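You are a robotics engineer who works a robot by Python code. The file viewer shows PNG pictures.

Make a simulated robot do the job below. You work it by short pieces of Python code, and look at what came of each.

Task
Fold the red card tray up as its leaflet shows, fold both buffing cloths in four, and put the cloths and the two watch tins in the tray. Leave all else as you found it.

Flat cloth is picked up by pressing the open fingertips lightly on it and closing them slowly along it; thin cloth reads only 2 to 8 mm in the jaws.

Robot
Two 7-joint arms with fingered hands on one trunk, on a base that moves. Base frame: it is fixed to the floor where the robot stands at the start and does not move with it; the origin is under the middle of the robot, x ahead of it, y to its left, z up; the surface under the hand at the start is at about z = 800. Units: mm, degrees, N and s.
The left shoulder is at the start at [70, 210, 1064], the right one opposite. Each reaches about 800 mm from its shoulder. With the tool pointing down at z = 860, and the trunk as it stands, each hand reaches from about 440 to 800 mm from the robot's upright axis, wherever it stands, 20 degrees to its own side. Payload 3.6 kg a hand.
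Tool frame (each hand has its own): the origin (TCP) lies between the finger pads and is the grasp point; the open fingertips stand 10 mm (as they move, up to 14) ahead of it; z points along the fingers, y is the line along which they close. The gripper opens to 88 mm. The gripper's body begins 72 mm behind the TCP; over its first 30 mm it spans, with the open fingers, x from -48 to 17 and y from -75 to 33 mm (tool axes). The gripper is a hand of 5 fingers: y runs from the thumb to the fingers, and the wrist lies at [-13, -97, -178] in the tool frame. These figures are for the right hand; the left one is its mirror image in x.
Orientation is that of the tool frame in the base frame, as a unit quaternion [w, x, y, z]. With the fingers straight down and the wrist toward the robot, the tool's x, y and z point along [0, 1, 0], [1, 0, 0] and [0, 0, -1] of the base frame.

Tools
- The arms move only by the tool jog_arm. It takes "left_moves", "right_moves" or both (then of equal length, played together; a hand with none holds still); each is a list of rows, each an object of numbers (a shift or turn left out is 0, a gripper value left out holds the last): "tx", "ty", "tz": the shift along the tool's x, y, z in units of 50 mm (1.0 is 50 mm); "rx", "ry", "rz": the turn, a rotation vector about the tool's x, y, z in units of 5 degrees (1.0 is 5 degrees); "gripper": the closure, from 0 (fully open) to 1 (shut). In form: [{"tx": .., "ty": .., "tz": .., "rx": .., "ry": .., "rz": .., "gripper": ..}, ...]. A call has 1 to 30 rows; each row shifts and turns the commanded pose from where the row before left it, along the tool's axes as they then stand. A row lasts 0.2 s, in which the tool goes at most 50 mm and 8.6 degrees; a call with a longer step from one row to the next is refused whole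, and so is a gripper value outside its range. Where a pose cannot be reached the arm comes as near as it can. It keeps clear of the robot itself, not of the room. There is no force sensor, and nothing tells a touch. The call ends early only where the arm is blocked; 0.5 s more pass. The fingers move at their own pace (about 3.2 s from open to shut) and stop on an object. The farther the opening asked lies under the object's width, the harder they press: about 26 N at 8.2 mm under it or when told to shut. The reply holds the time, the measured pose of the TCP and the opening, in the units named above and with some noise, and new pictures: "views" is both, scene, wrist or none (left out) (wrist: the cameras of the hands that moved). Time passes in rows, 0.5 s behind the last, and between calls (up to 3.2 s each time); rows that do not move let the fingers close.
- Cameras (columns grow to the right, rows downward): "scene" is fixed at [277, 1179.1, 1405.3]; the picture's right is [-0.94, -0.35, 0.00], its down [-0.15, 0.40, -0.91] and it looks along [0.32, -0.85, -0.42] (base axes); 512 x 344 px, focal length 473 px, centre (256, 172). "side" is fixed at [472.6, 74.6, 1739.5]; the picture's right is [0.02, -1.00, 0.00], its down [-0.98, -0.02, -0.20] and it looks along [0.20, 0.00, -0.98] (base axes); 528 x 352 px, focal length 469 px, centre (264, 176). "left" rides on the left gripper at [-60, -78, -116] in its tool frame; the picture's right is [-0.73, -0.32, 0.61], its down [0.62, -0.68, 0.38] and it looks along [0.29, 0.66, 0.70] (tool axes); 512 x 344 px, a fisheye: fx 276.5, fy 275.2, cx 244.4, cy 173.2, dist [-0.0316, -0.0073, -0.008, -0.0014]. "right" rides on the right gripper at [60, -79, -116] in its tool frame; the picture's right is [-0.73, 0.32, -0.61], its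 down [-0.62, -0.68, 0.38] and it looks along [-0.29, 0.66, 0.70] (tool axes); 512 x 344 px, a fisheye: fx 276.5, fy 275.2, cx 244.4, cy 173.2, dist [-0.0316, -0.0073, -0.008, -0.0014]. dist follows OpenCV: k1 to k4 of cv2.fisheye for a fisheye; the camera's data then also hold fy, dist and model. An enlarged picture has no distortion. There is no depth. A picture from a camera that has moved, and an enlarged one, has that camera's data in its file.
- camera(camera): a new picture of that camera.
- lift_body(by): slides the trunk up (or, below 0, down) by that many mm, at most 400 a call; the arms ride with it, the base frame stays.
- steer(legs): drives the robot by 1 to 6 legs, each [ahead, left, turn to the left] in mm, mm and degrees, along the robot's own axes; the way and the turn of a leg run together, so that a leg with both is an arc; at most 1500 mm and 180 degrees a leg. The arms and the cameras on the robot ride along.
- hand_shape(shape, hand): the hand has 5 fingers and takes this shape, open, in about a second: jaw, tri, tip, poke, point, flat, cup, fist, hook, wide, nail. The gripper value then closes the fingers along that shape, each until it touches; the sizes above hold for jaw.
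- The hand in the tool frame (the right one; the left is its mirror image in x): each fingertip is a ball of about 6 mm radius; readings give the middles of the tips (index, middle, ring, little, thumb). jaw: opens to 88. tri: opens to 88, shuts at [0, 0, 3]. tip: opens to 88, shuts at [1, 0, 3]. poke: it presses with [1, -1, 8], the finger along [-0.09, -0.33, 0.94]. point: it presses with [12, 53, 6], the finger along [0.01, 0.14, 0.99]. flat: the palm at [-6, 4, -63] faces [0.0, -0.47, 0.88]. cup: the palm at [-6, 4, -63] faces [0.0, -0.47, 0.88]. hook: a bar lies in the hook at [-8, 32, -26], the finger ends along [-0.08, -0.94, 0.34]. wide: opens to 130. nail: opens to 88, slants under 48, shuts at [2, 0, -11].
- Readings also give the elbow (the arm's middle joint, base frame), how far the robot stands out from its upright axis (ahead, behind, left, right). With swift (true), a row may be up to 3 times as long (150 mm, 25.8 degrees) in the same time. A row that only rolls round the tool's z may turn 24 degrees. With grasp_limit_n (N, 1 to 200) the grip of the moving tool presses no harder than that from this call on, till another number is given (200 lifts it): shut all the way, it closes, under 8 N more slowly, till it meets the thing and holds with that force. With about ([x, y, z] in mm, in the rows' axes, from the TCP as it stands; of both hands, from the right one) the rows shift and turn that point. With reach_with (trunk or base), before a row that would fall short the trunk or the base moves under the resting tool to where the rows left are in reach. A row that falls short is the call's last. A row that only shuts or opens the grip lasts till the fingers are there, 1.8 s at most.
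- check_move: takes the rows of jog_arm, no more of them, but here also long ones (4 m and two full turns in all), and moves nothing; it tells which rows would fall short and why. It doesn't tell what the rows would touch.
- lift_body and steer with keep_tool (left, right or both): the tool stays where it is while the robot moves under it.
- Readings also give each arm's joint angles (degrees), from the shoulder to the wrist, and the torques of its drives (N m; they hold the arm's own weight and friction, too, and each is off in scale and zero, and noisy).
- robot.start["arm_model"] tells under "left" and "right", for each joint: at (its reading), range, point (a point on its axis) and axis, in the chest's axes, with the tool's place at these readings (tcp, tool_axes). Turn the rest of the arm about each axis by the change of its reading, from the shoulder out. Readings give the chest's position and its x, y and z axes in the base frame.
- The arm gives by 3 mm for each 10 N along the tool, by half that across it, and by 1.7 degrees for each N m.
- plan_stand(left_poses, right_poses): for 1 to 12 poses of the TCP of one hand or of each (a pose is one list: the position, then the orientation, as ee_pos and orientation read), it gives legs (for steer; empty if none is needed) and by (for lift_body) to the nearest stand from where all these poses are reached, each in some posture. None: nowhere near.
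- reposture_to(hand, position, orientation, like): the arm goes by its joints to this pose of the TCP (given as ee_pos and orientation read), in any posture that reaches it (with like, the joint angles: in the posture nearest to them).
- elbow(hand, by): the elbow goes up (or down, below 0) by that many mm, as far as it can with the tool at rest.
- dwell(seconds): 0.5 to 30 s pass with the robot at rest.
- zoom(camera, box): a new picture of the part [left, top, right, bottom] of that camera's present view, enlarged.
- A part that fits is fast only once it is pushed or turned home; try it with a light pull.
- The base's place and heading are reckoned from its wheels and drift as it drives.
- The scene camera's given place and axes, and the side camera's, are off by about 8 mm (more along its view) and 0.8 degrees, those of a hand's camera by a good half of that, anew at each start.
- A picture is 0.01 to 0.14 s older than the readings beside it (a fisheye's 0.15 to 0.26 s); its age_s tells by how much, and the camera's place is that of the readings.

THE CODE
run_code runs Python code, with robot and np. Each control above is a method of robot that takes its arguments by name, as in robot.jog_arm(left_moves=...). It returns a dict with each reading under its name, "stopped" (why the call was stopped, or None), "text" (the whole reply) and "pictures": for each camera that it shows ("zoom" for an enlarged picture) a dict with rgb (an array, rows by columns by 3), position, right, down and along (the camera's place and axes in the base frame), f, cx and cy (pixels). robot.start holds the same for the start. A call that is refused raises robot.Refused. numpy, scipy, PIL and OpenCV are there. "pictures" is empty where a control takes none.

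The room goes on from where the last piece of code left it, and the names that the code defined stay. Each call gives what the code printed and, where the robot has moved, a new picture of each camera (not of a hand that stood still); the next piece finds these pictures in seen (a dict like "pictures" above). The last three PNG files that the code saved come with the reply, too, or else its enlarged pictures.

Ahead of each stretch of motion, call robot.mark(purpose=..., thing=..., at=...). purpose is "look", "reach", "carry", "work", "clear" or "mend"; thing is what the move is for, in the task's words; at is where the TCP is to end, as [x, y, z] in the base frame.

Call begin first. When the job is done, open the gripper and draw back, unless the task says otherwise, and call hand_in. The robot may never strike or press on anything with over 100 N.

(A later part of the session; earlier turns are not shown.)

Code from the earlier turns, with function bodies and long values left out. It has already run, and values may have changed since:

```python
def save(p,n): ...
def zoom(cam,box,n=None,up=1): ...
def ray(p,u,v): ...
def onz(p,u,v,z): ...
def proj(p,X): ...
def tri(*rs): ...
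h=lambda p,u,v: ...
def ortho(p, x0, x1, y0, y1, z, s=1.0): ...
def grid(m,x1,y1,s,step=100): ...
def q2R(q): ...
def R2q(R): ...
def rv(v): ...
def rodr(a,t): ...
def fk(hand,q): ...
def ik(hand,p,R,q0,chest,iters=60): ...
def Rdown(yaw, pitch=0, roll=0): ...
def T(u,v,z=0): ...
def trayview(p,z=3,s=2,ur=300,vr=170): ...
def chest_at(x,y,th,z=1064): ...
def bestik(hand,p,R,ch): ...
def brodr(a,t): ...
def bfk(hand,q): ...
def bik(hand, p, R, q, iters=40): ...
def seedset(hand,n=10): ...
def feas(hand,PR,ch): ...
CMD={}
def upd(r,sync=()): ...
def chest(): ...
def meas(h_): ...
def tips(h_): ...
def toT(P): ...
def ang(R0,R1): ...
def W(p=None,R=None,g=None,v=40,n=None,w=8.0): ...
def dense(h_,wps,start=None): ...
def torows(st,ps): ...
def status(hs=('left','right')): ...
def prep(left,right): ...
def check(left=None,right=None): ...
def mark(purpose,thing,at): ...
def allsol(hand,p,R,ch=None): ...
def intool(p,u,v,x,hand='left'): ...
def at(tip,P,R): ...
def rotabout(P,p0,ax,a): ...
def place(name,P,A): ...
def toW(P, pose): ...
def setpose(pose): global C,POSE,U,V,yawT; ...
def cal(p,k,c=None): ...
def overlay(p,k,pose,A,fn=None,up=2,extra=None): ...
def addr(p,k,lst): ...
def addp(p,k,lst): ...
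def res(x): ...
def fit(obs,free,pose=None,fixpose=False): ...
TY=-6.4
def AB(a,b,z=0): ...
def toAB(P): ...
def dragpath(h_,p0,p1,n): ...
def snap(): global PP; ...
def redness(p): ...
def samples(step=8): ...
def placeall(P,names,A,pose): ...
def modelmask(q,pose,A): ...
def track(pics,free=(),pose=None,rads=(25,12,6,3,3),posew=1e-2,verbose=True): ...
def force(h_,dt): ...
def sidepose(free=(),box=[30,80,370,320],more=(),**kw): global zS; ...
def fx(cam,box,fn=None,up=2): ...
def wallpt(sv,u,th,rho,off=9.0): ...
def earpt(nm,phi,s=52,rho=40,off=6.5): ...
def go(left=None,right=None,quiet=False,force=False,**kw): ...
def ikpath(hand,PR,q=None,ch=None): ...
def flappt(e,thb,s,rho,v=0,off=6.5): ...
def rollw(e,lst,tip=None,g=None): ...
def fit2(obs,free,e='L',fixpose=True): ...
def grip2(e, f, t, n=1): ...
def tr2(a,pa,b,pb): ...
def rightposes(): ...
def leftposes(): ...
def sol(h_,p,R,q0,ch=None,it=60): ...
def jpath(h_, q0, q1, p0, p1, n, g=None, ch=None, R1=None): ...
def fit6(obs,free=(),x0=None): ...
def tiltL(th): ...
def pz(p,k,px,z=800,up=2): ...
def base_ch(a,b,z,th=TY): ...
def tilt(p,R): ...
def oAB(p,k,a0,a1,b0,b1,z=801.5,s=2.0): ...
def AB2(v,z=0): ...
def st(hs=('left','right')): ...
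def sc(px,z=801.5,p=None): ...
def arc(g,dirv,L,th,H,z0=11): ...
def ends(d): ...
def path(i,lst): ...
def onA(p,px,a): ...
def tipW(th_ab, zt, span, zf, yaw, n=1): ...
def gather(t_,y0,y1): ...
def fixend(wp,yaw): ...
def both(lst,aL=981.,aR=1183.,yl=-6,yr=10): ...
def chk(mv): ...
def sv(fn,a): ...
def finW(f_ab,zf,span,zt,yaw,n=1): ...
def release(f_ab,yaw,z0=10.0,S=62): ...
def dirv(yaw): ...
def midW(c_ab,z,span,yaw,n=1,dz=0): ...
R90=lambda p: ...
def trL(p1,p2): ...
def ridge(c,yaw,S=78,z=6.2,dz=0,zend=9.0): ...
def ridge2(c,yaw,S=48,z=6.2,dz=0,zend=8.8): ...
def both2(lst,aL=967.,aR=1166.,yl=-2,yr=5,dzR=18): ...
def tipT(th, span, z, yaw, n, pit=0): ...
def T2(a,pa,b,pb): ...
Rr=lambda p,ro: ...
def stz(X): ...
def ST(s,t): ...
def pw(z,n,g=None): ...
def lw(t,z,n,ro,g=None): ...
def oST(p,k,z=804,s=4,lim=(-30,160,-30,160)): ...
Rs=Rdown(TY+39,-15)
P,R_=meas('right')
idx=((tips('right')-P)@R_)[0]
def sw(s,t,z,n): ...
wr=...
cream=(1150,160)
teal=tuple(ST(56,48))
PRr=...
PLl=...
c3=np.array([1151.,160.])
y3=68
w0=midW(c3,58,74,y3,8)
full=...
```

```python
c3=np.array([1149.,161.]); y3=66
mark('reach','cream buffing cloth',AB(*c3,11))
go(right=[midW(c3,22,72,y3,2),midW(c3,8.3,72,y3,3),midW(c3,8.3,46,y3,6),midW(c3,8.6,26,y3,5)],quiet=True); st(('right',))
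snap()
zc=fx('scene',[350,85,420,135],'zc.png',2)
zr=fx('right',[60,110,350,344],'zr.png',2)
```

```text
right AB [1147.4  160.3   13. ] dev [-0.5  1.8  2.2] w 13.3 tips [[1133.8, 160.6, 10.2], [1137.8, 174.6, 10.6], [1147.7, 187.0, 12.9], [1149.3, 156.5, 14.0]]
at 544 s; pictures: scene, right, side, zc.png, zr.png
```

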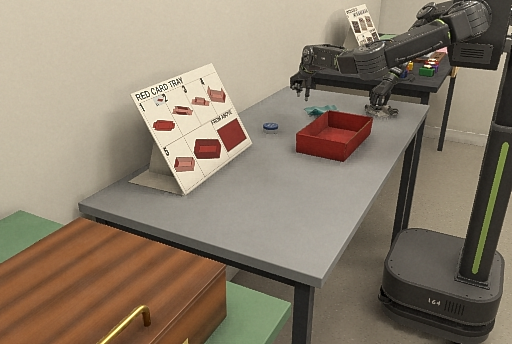

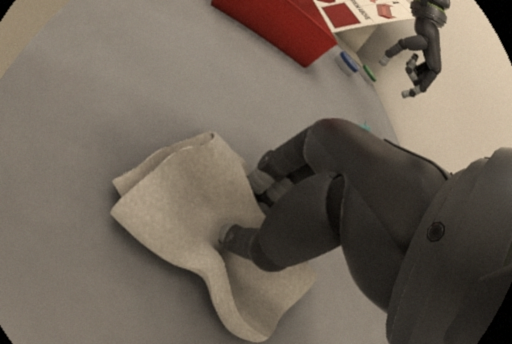

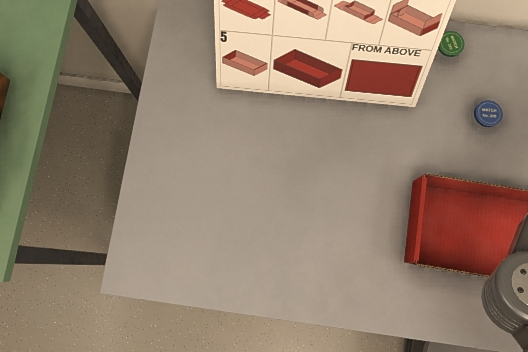

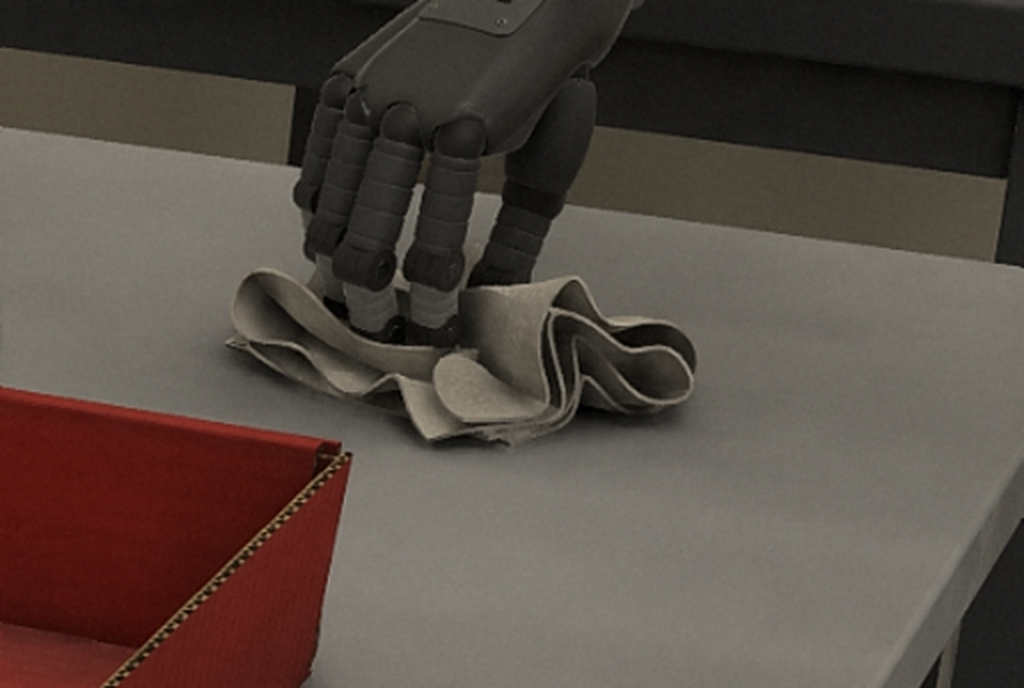

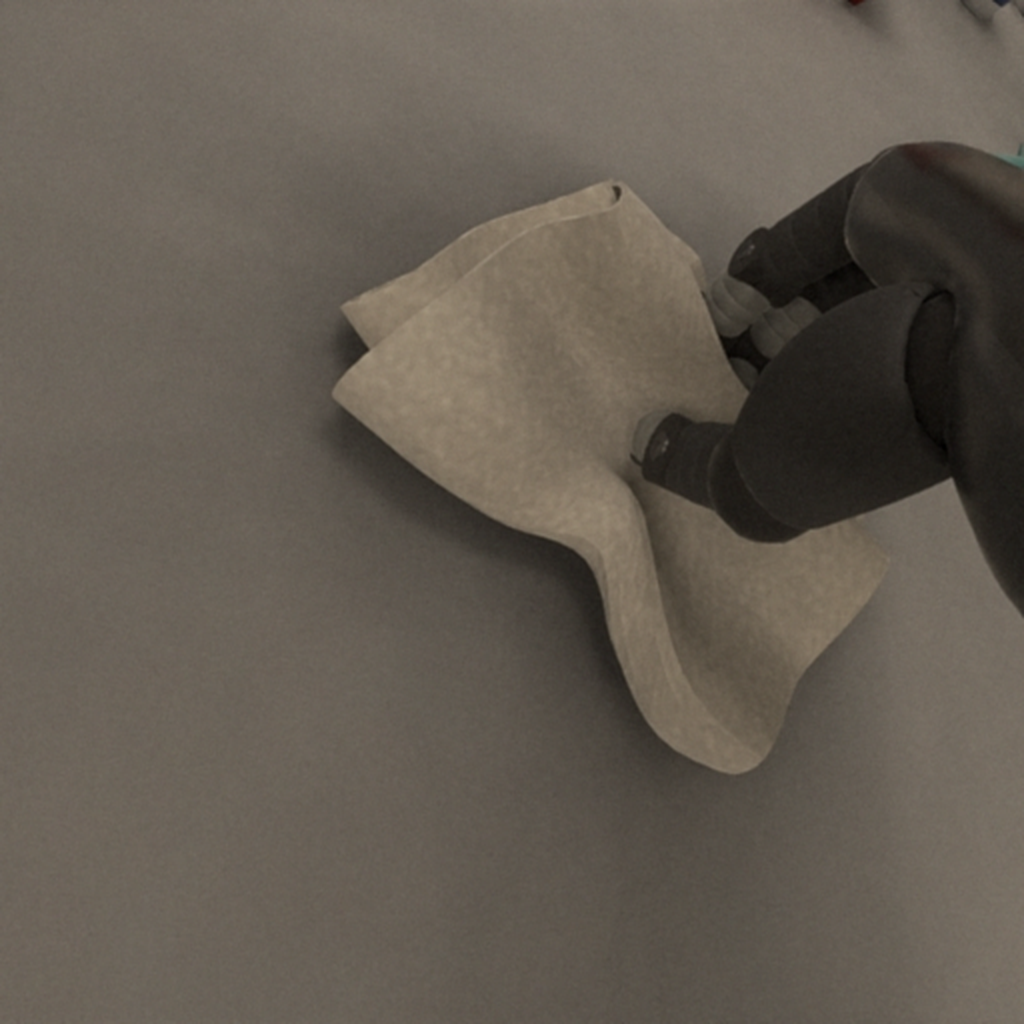

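```python
mark('carry','cream buffing cloth',AB(803,205,22))
go(right=[W(AB(*c3,11.0),Rdown(TY+y3,1),g=1.0,n=3),W(n=2),W(AB(*c3,25),n=2),W(AB(1145,163,70),n=3)],quiet=True); st(('right',))
snap()
zc=fx('scene',[350,80,420,130],'zc.png',2)
zs=fx('side',[390,150,528,300],'zs.png',2)
```

```text
right AB [1143.7  163.2   69.7] dev [ 0.3  1.2 -0.3] w 3.1 tips [[1132.5, 163.8, 65.4], [1140.6, 174.7, 67.5], [1149.8, 186.6, 68.5], [1147.3, 160.3, 68.7]]
at 547 s; pictures: scene, right, side, zc.png, zs.png
```

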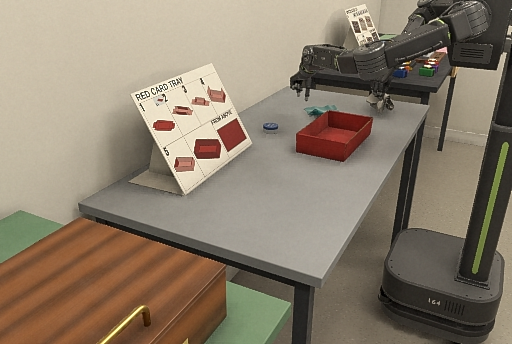

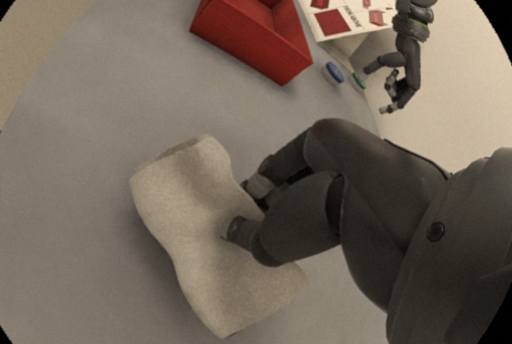

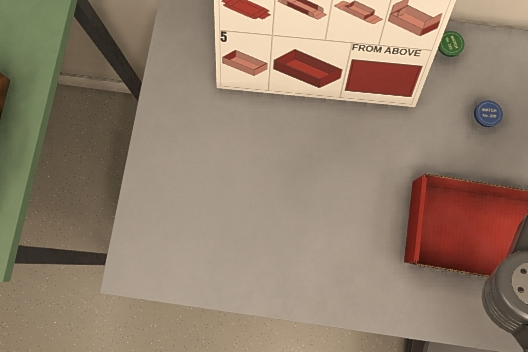

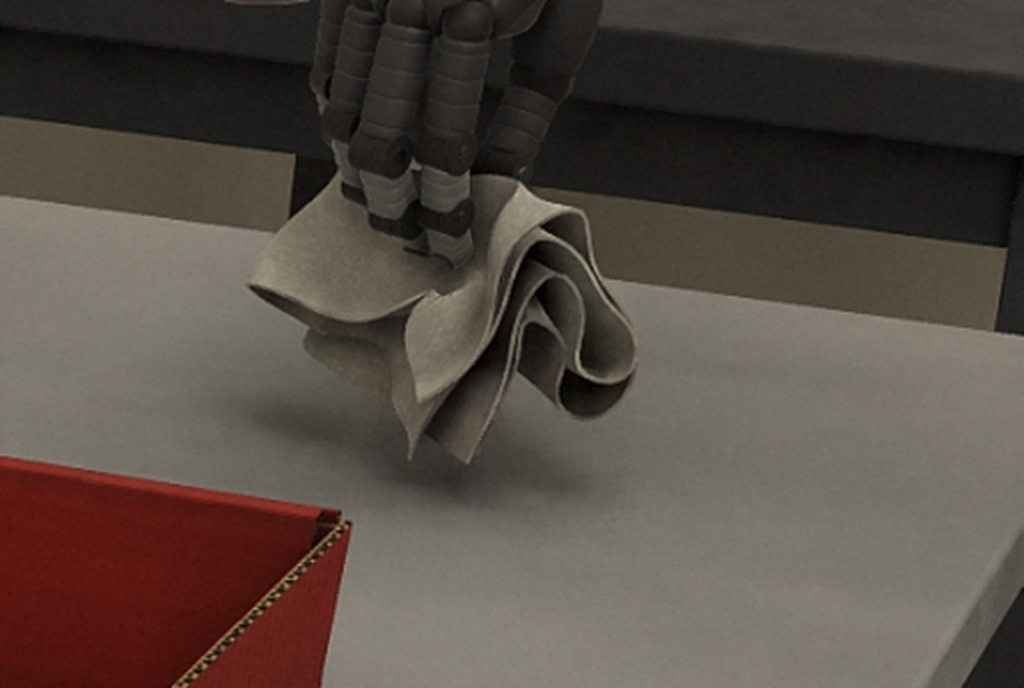

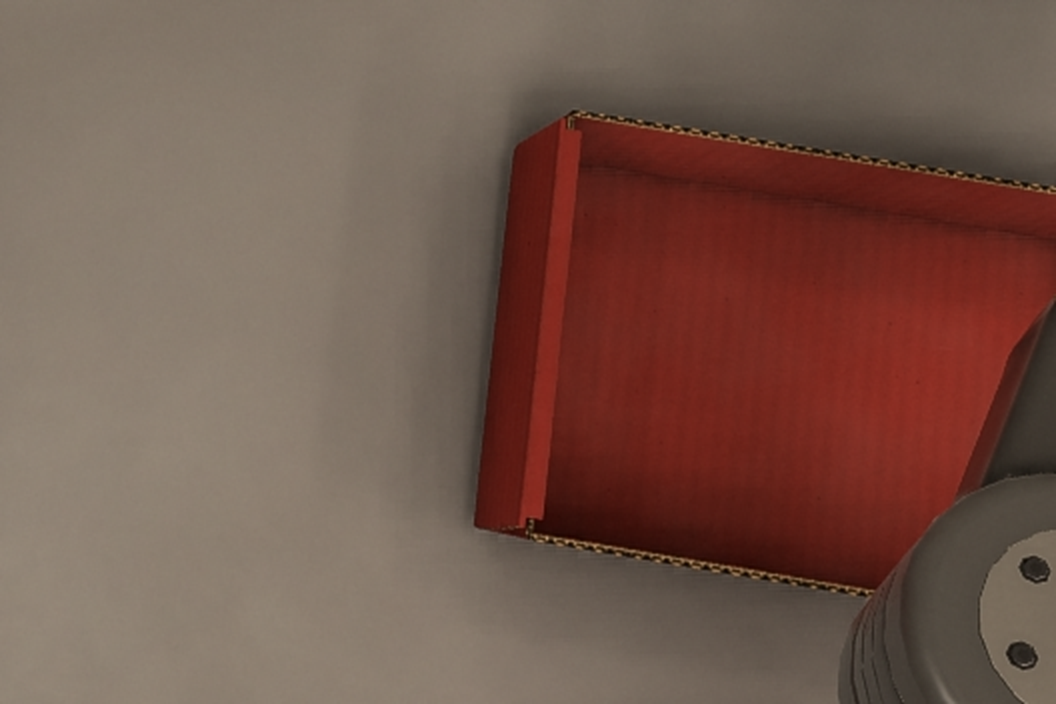

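```python
c4=ST(56,42); y4=-51
mark('reach','teal buffing cloth',AB(*c4,11))
r=robot.hand_shape(shape='jaw',hand='left'); upd(r); CMD['left'][2]=0
w0=midW(c4,52,68,y4,8)
full=[w0,midW(c4,9,68,y4,3),W(AB(*c4,70),n=2),W(AB(960,330,140),Rdown(TY-62,0),n=3),W(AB(770,205,140),Rdown(TY-90,0),n=6),W(AB(762,205,22),n=4)]
print(chk(dict(left=full)))
go(left=[w0],quiet=True); st()
snap()
sv('o.png',oST(PP['left'],'left',lim=(-30,160,-45,145)))
```

```text
26 rows: every row is in reach
left AB [1035.8  371.1   53.7] dev [ 1.1 -0.9 -0.5] w 56.1 tips [[1064.3, 387.8, 50.9], [1056.6, 399.0, 51.9], [1048.2, 410.2, 54.0], [1009.8, 349.7, 50.5]]
right AB [1144.4  163.4   69.1] dev [ 0.4  0.5 -0.9] w 3.1 tips [[1133.1, 164.0, 64.8], [1141.3, 174.9, 66.9], [1150.5, 186.7, 67.9], [1147.9, 160.5, 68.1]]
at 551 s; pictures: scene, left, side, o.png
```

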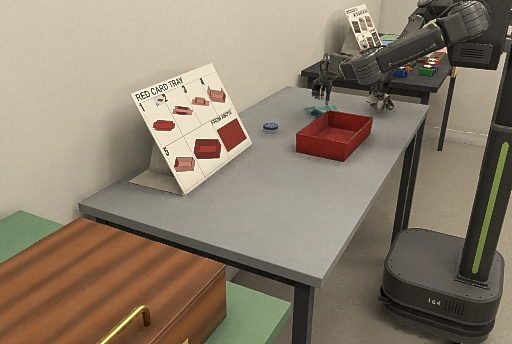

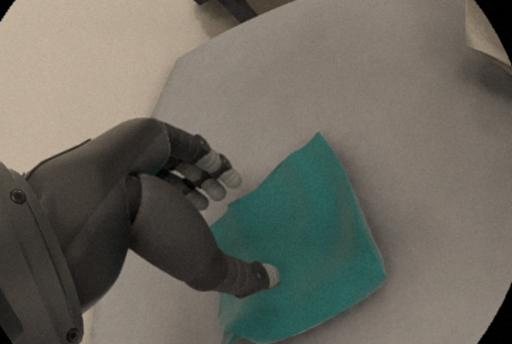

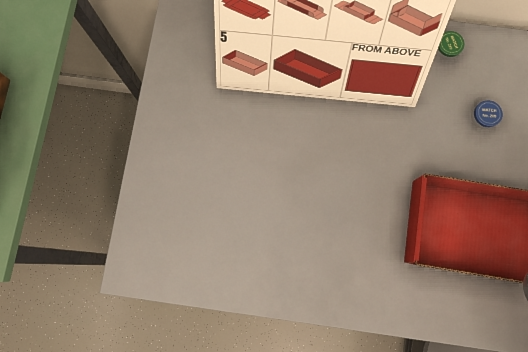

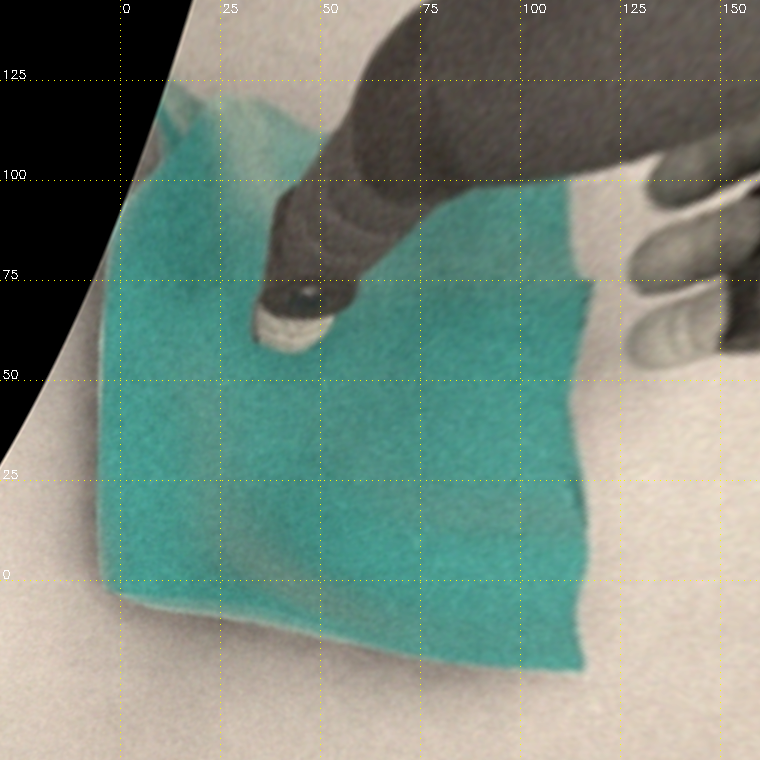

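```python
c4=ST(49,43)
mark('reach','teal buffing cloth',AB(*c4,11))
go(left=[midW(c4,24,65,y4,2),midW(c4,8.2,65,y4,3),midW(c4,8.2,44,y4,5),midW(c4,8.5,24,y4,5),W(AB(*c4,10.8),Rdown(TY+y4,1),g=1.0,n=3),W(n=2),W(AB(*c4,25),n=2),W(AB(*c4,48),n=2)],quiet=True); st(('left',))
snap()
zc=fx('scene',[290,85,350,125],'zc.png',2)
zl=fx('left',[170,100,400,344],'zl.png',2)
zr=fx('right',[330,80,440,170],'zr.png',2)
```

```text
left AB [1029.2  367.1   47.2] dev [ 0.8 -0.3 -0.8] w 5.9 tips [[1041.6, 372.0, 43.5], [1029.9, 379.0, 44.2], [1018.7, 388.7, 46.6], [1031.9, 362.5, 46.7]]
at 556 s; pictures: scene, left, side, zc.png, zl.png, zr.png
```

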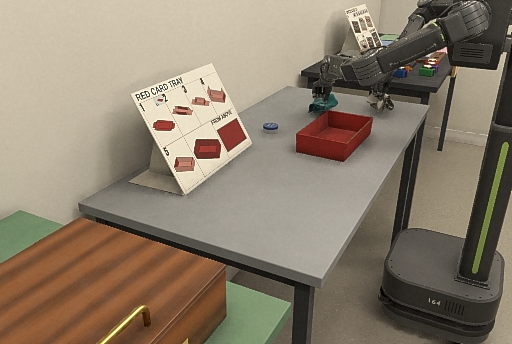

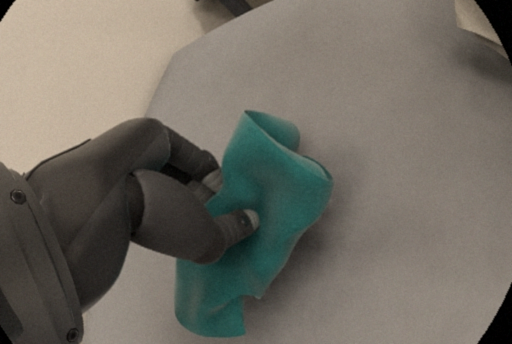

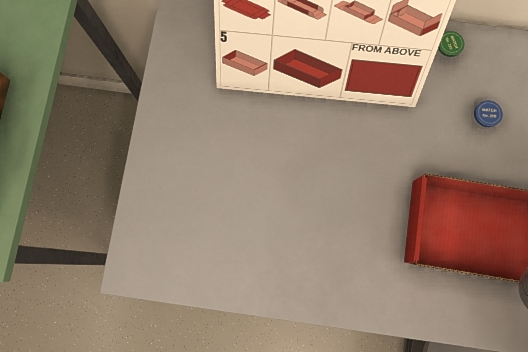

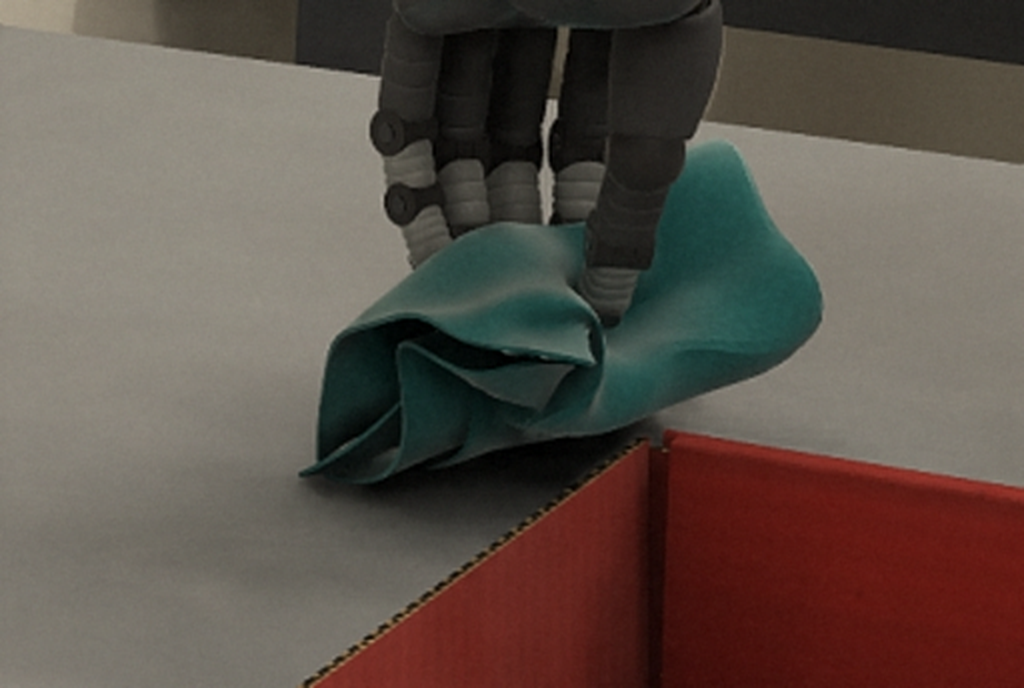

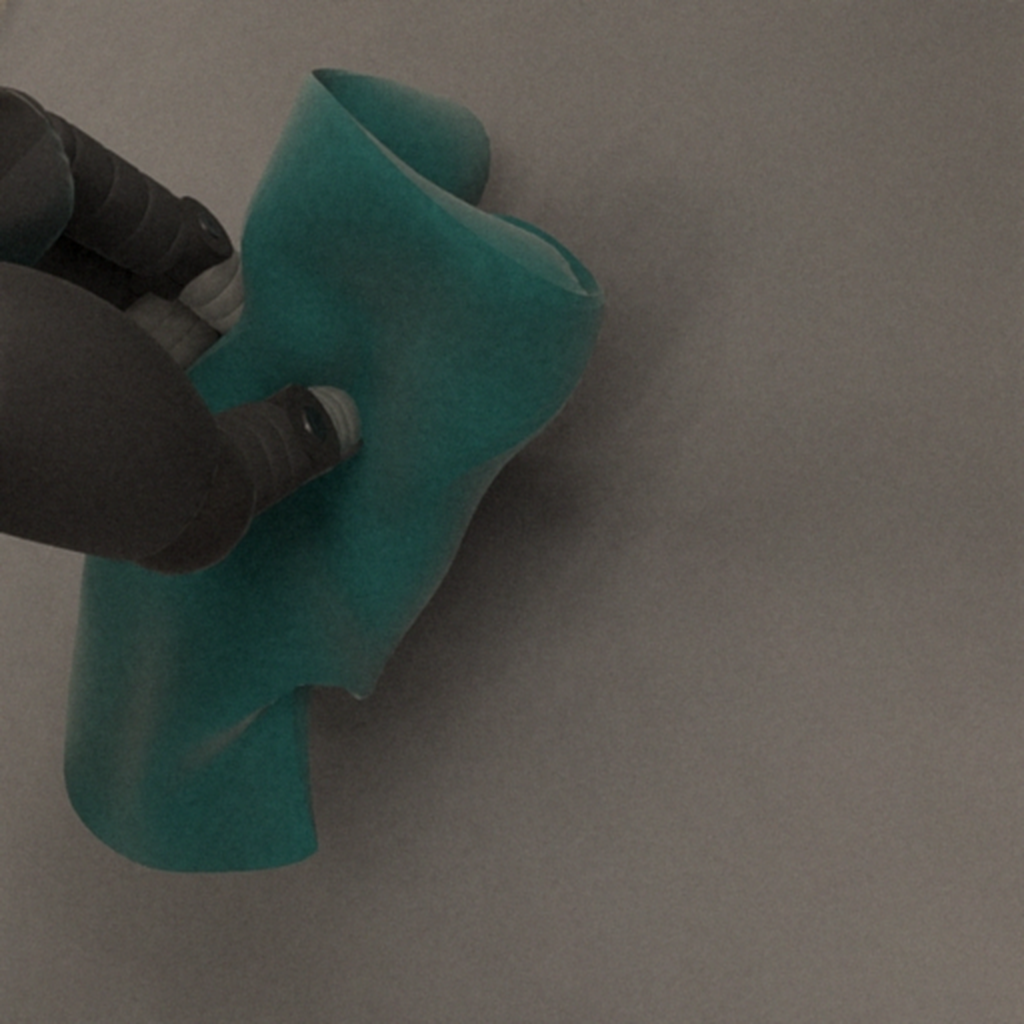

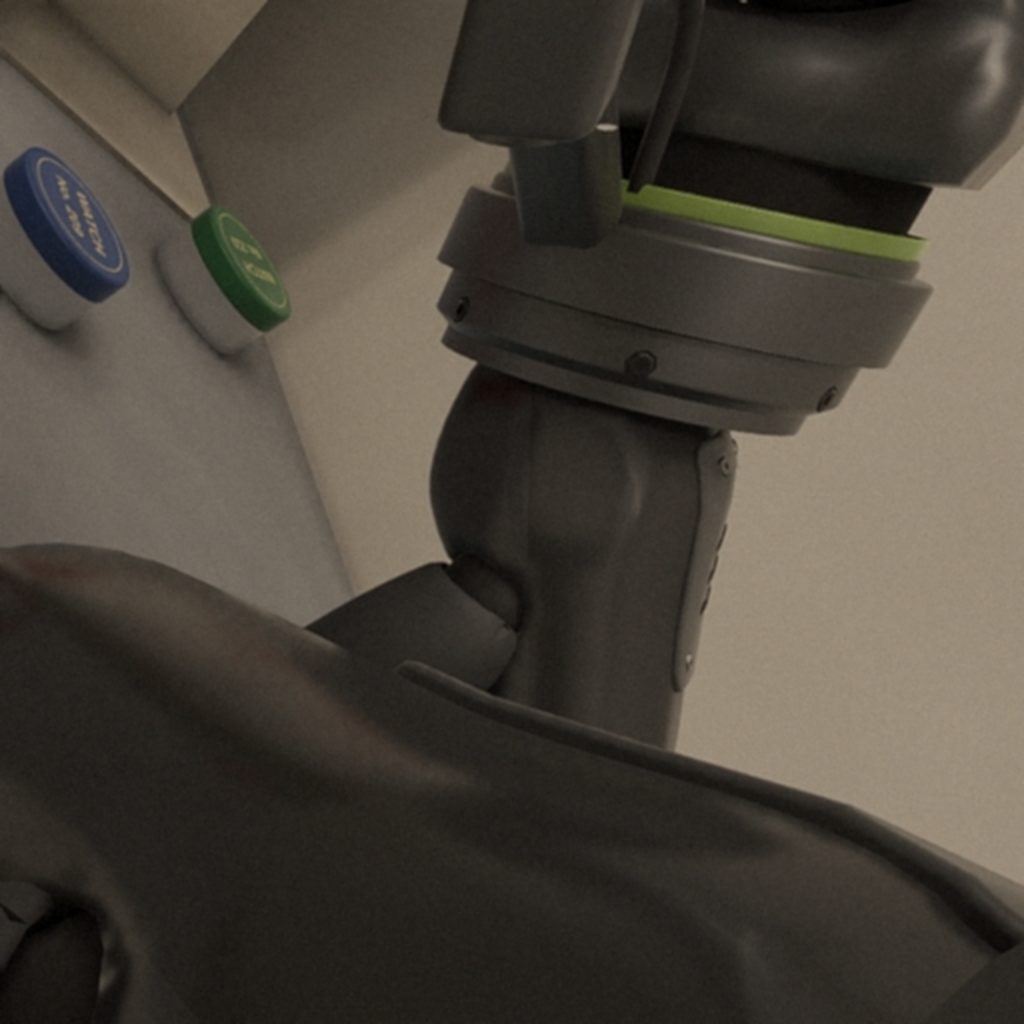

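```python
mark('carry','teal buffing cloth',AB(760,205,22))
go(left=[W(AB(1015,355,100),n=2),W(AB(950,305,145),Rdown(TY-64,0),n=3),W(AB(790,206,145),Rdown(TY-90,0),n=6)],quiet=True); st(('left',))
snap()
zc=fx('scene',[285,65,385,165],'zc.png',2)
sv('o.png',np.hstack([oAB(PP['left'],'left',680,920,90,330,866,3),oAB(PP['left'],'left',680,920,90,330,803,3)]))
zs=fx('side',[390,150,528,300],'zs.png',2)
```

```text
left AB [789.8 206.3 144.2] dev [ 0.3  0.1 -0.8] w 3.1 tips [[803.2, 201.1, 139.7], [797.8, 215.3, 141.3], [792.5, 228.9, 143.1], [788.5, 199.0, 144.2]]
at 559 s; pictures: scene, left, side, zc.png, o.png, zs.png
```

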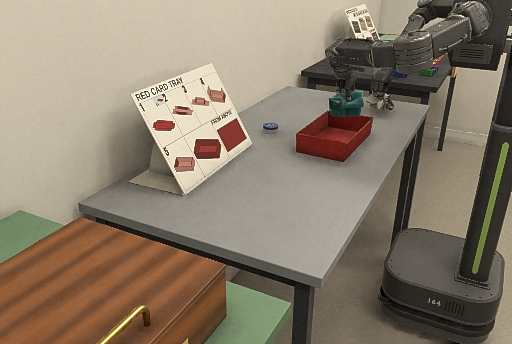

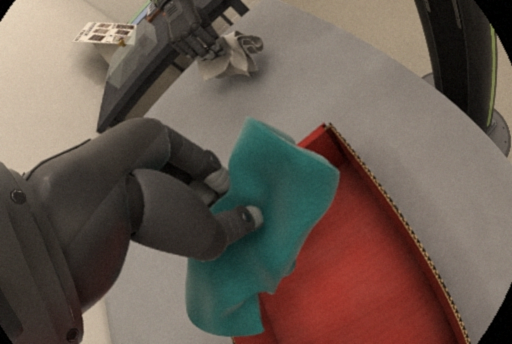

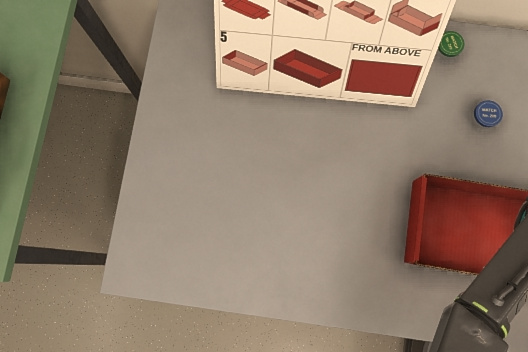

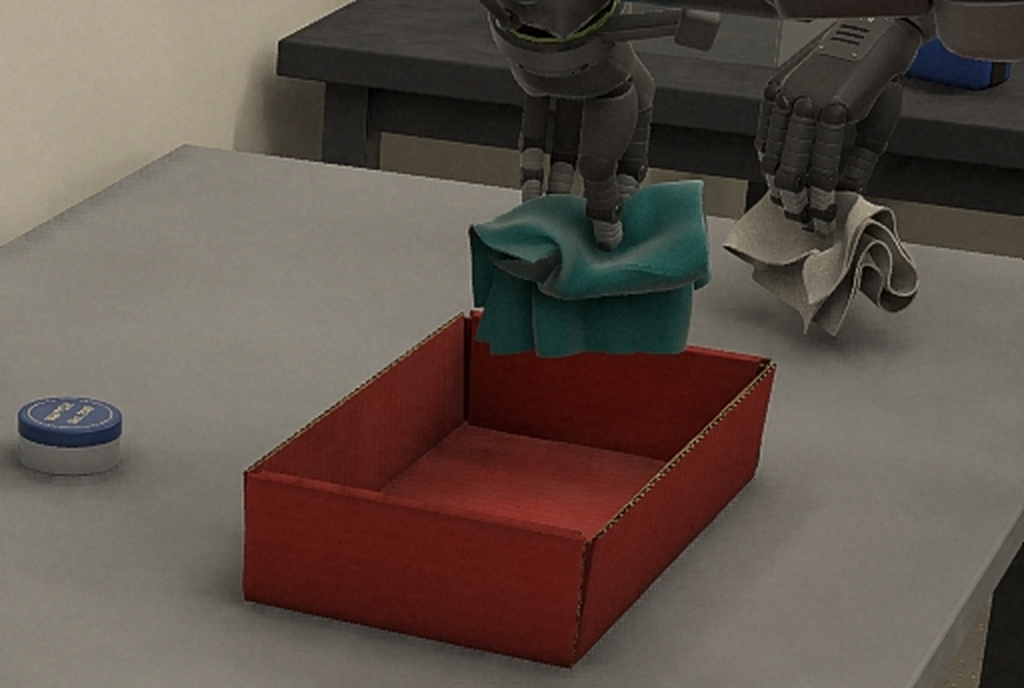

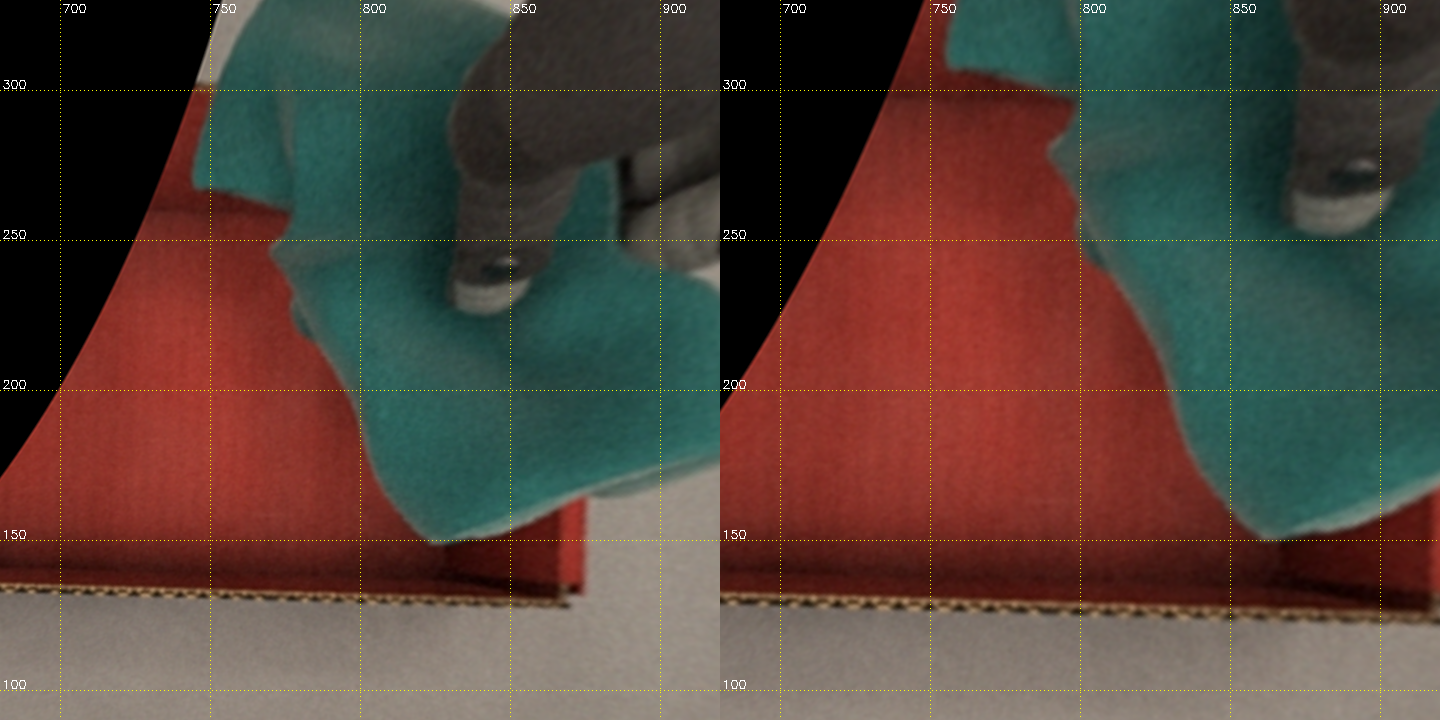

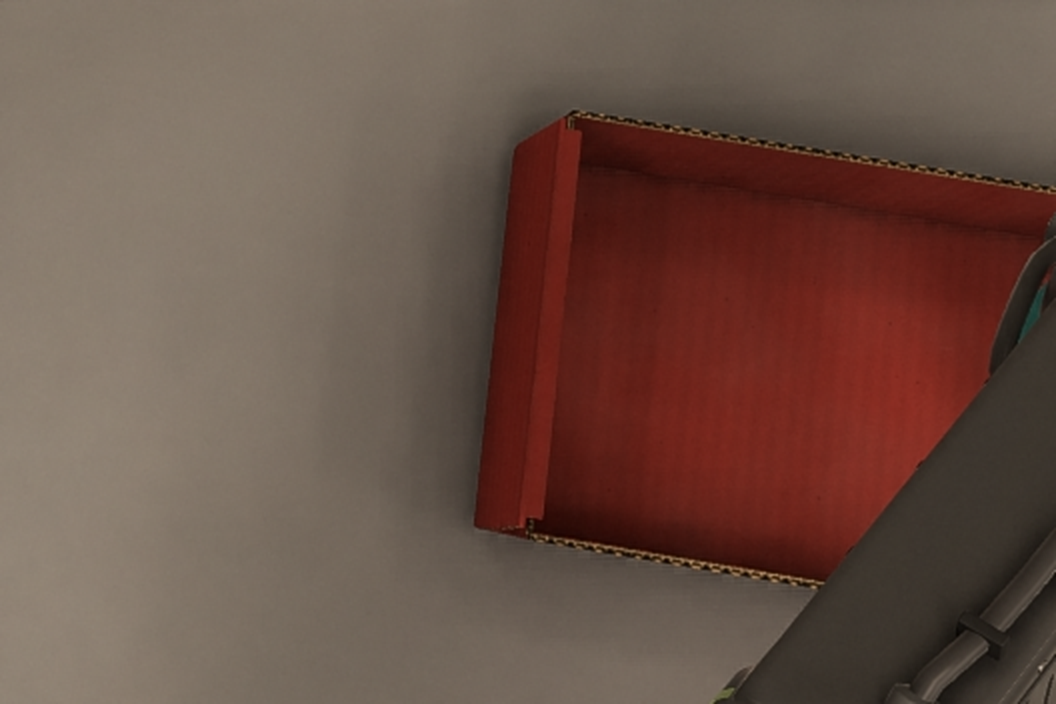

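```python
Lc=(PP['left'],'left'); Sc=(zc,'scene')
for nm,p1,p2 in [('ridge near',(250.5,118),(700,182)),('folded corner',(340,172),(708,262)),('far top',(190,318),(472,228)),('spine far tip',(263,333),(520,262)),('kink corner',(272,293),(548,290))]:
    print(nm,T2(Lc,(p1[0]*2,p1[1]*2),Sc,p2))
print(onA(zc,(685,352),815),onA(zc,(478,345),795))
```

```text
ridge near ([823.0, 166.0, 168.0], 1.6)
folded corner ([779.0, 148.0, 141.0], 1.1)
far top ([755.0, 262.0, 147.0], 0.8)
spine far tip ([730.0, 226.0, 140.0], 3.5)
kink corner ([753.0, 219.0, 122.0], 1.5)
[815.  161.4  81.5] [795.  264.4  74.8]
at 559 s; pictures: none, as the robot has not moved
```

```python
Rl=lambda p: Rdown(TY-108,p)
wl=[W(AB(806,208,100),Rl(14),n=4),W(AB(798,208,76),n=2),W(AB(776,208,56),Rl(16),n=2),W(AB(753,208,38),n=2),W(AB(735,208,25),Rl(12),n=2)]
print(chk(dict(left=wl)))
go(left=wl,quiet=True); st(('left',))
snap()
zc=fx('scene',[290,95,380,165],'zc.png',2)
zl=fx('left',[150,60,420,344],'zl.png',2)
```

```text
12 rows: every row is in reach
left AB [735.4 207.9  25.5] dev [-0.2 -0.4  0.5] w 3.1 tips [[746.4, 197.5, 23.5], [746.2, 213.8, 24.3], [745.1, 228.5, 25.0], [732.7, 200.2, 25.6]]
at 562 s; pictures: scene, left, side, zc.png, zl.png
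```

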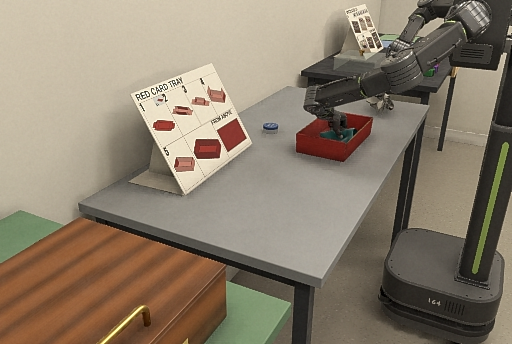

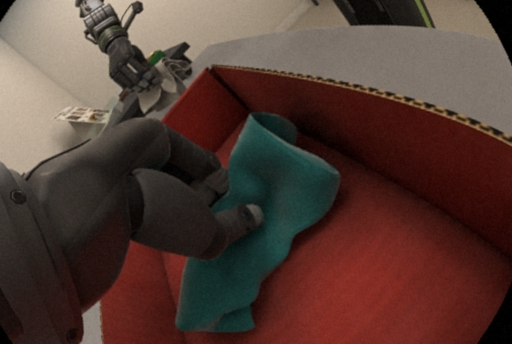

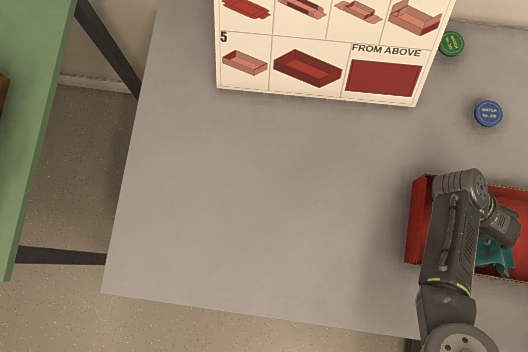

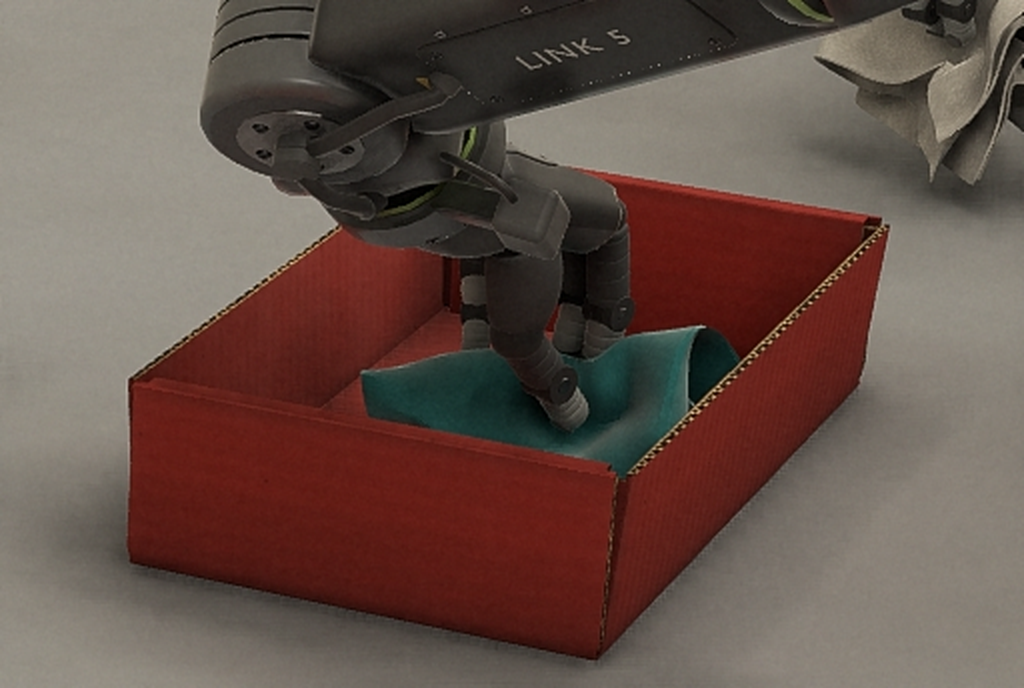

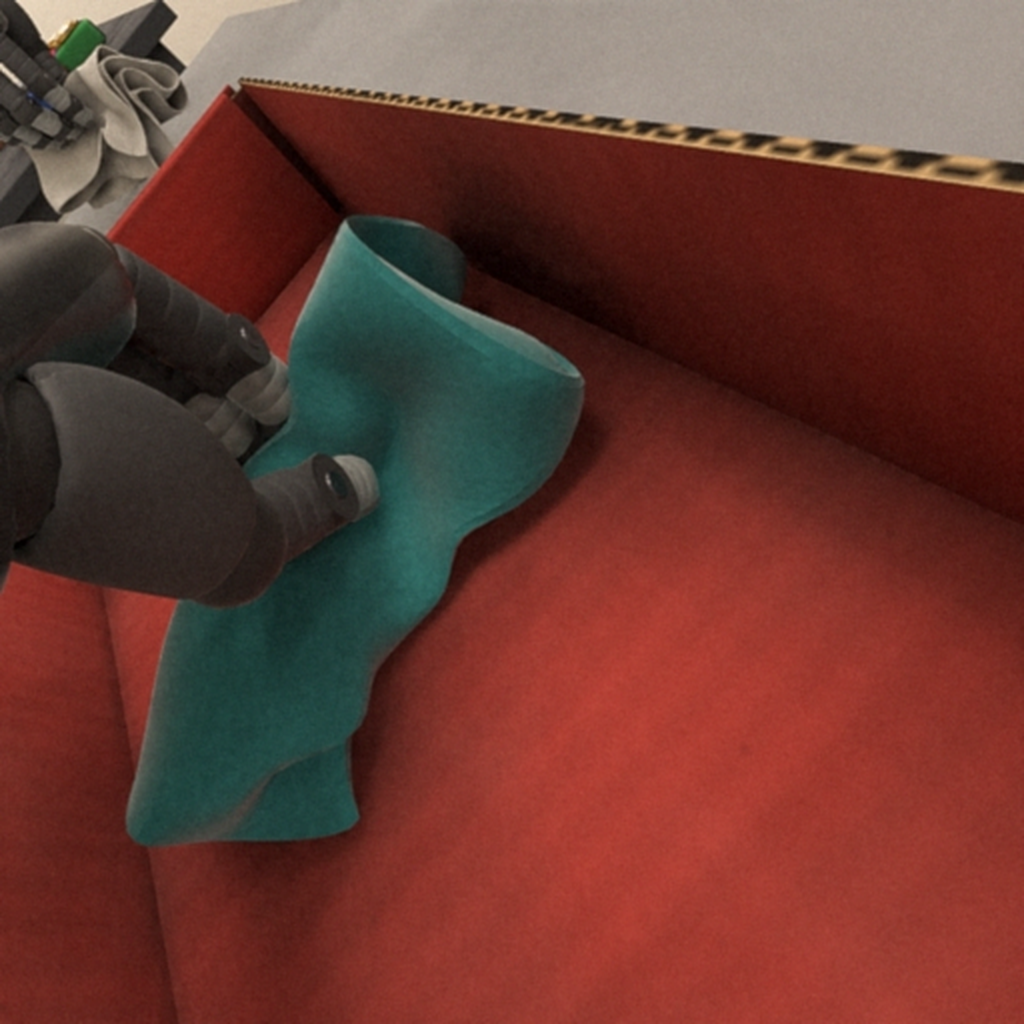

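```python
wl=[W(AB(728,217,23),Rl(6),n=2),W(AB(726,218,23),Rl(2),g=0.45,n=11),W(n=2),W(AB(726,218,60),n=2),W(AB(715,225,135),Rdown(TY-85,0),n=4)]
print(chk(dict(left=wl)))
mark('clear','teal buffing cloth',AB(715,225,135))
go(left=wl,quiet=True); st(('left',))
snap()
zc=fx('scene',[290,95,380,165],'zc.png',2)
zl=fx('left',[170,100,420,344],'zl.png',2)
sv('o.png',oAB(PP['left'],'left',630,890,110,320,807,4))
```

```text
21 rows: every row is in reach
left AB [715.4 224.7 134.2] dev [-0.3 -0.4 -0.8] w 47.1 tips [[746.2, 222.4, 130.9], [744.8, 237.3, 131.1], [743.5, 250.8, 132.9], [684.9, 221.4, 130.8]]
at 567 s; pictures: scene, left, side, zc.png, zl.png, o.png
```

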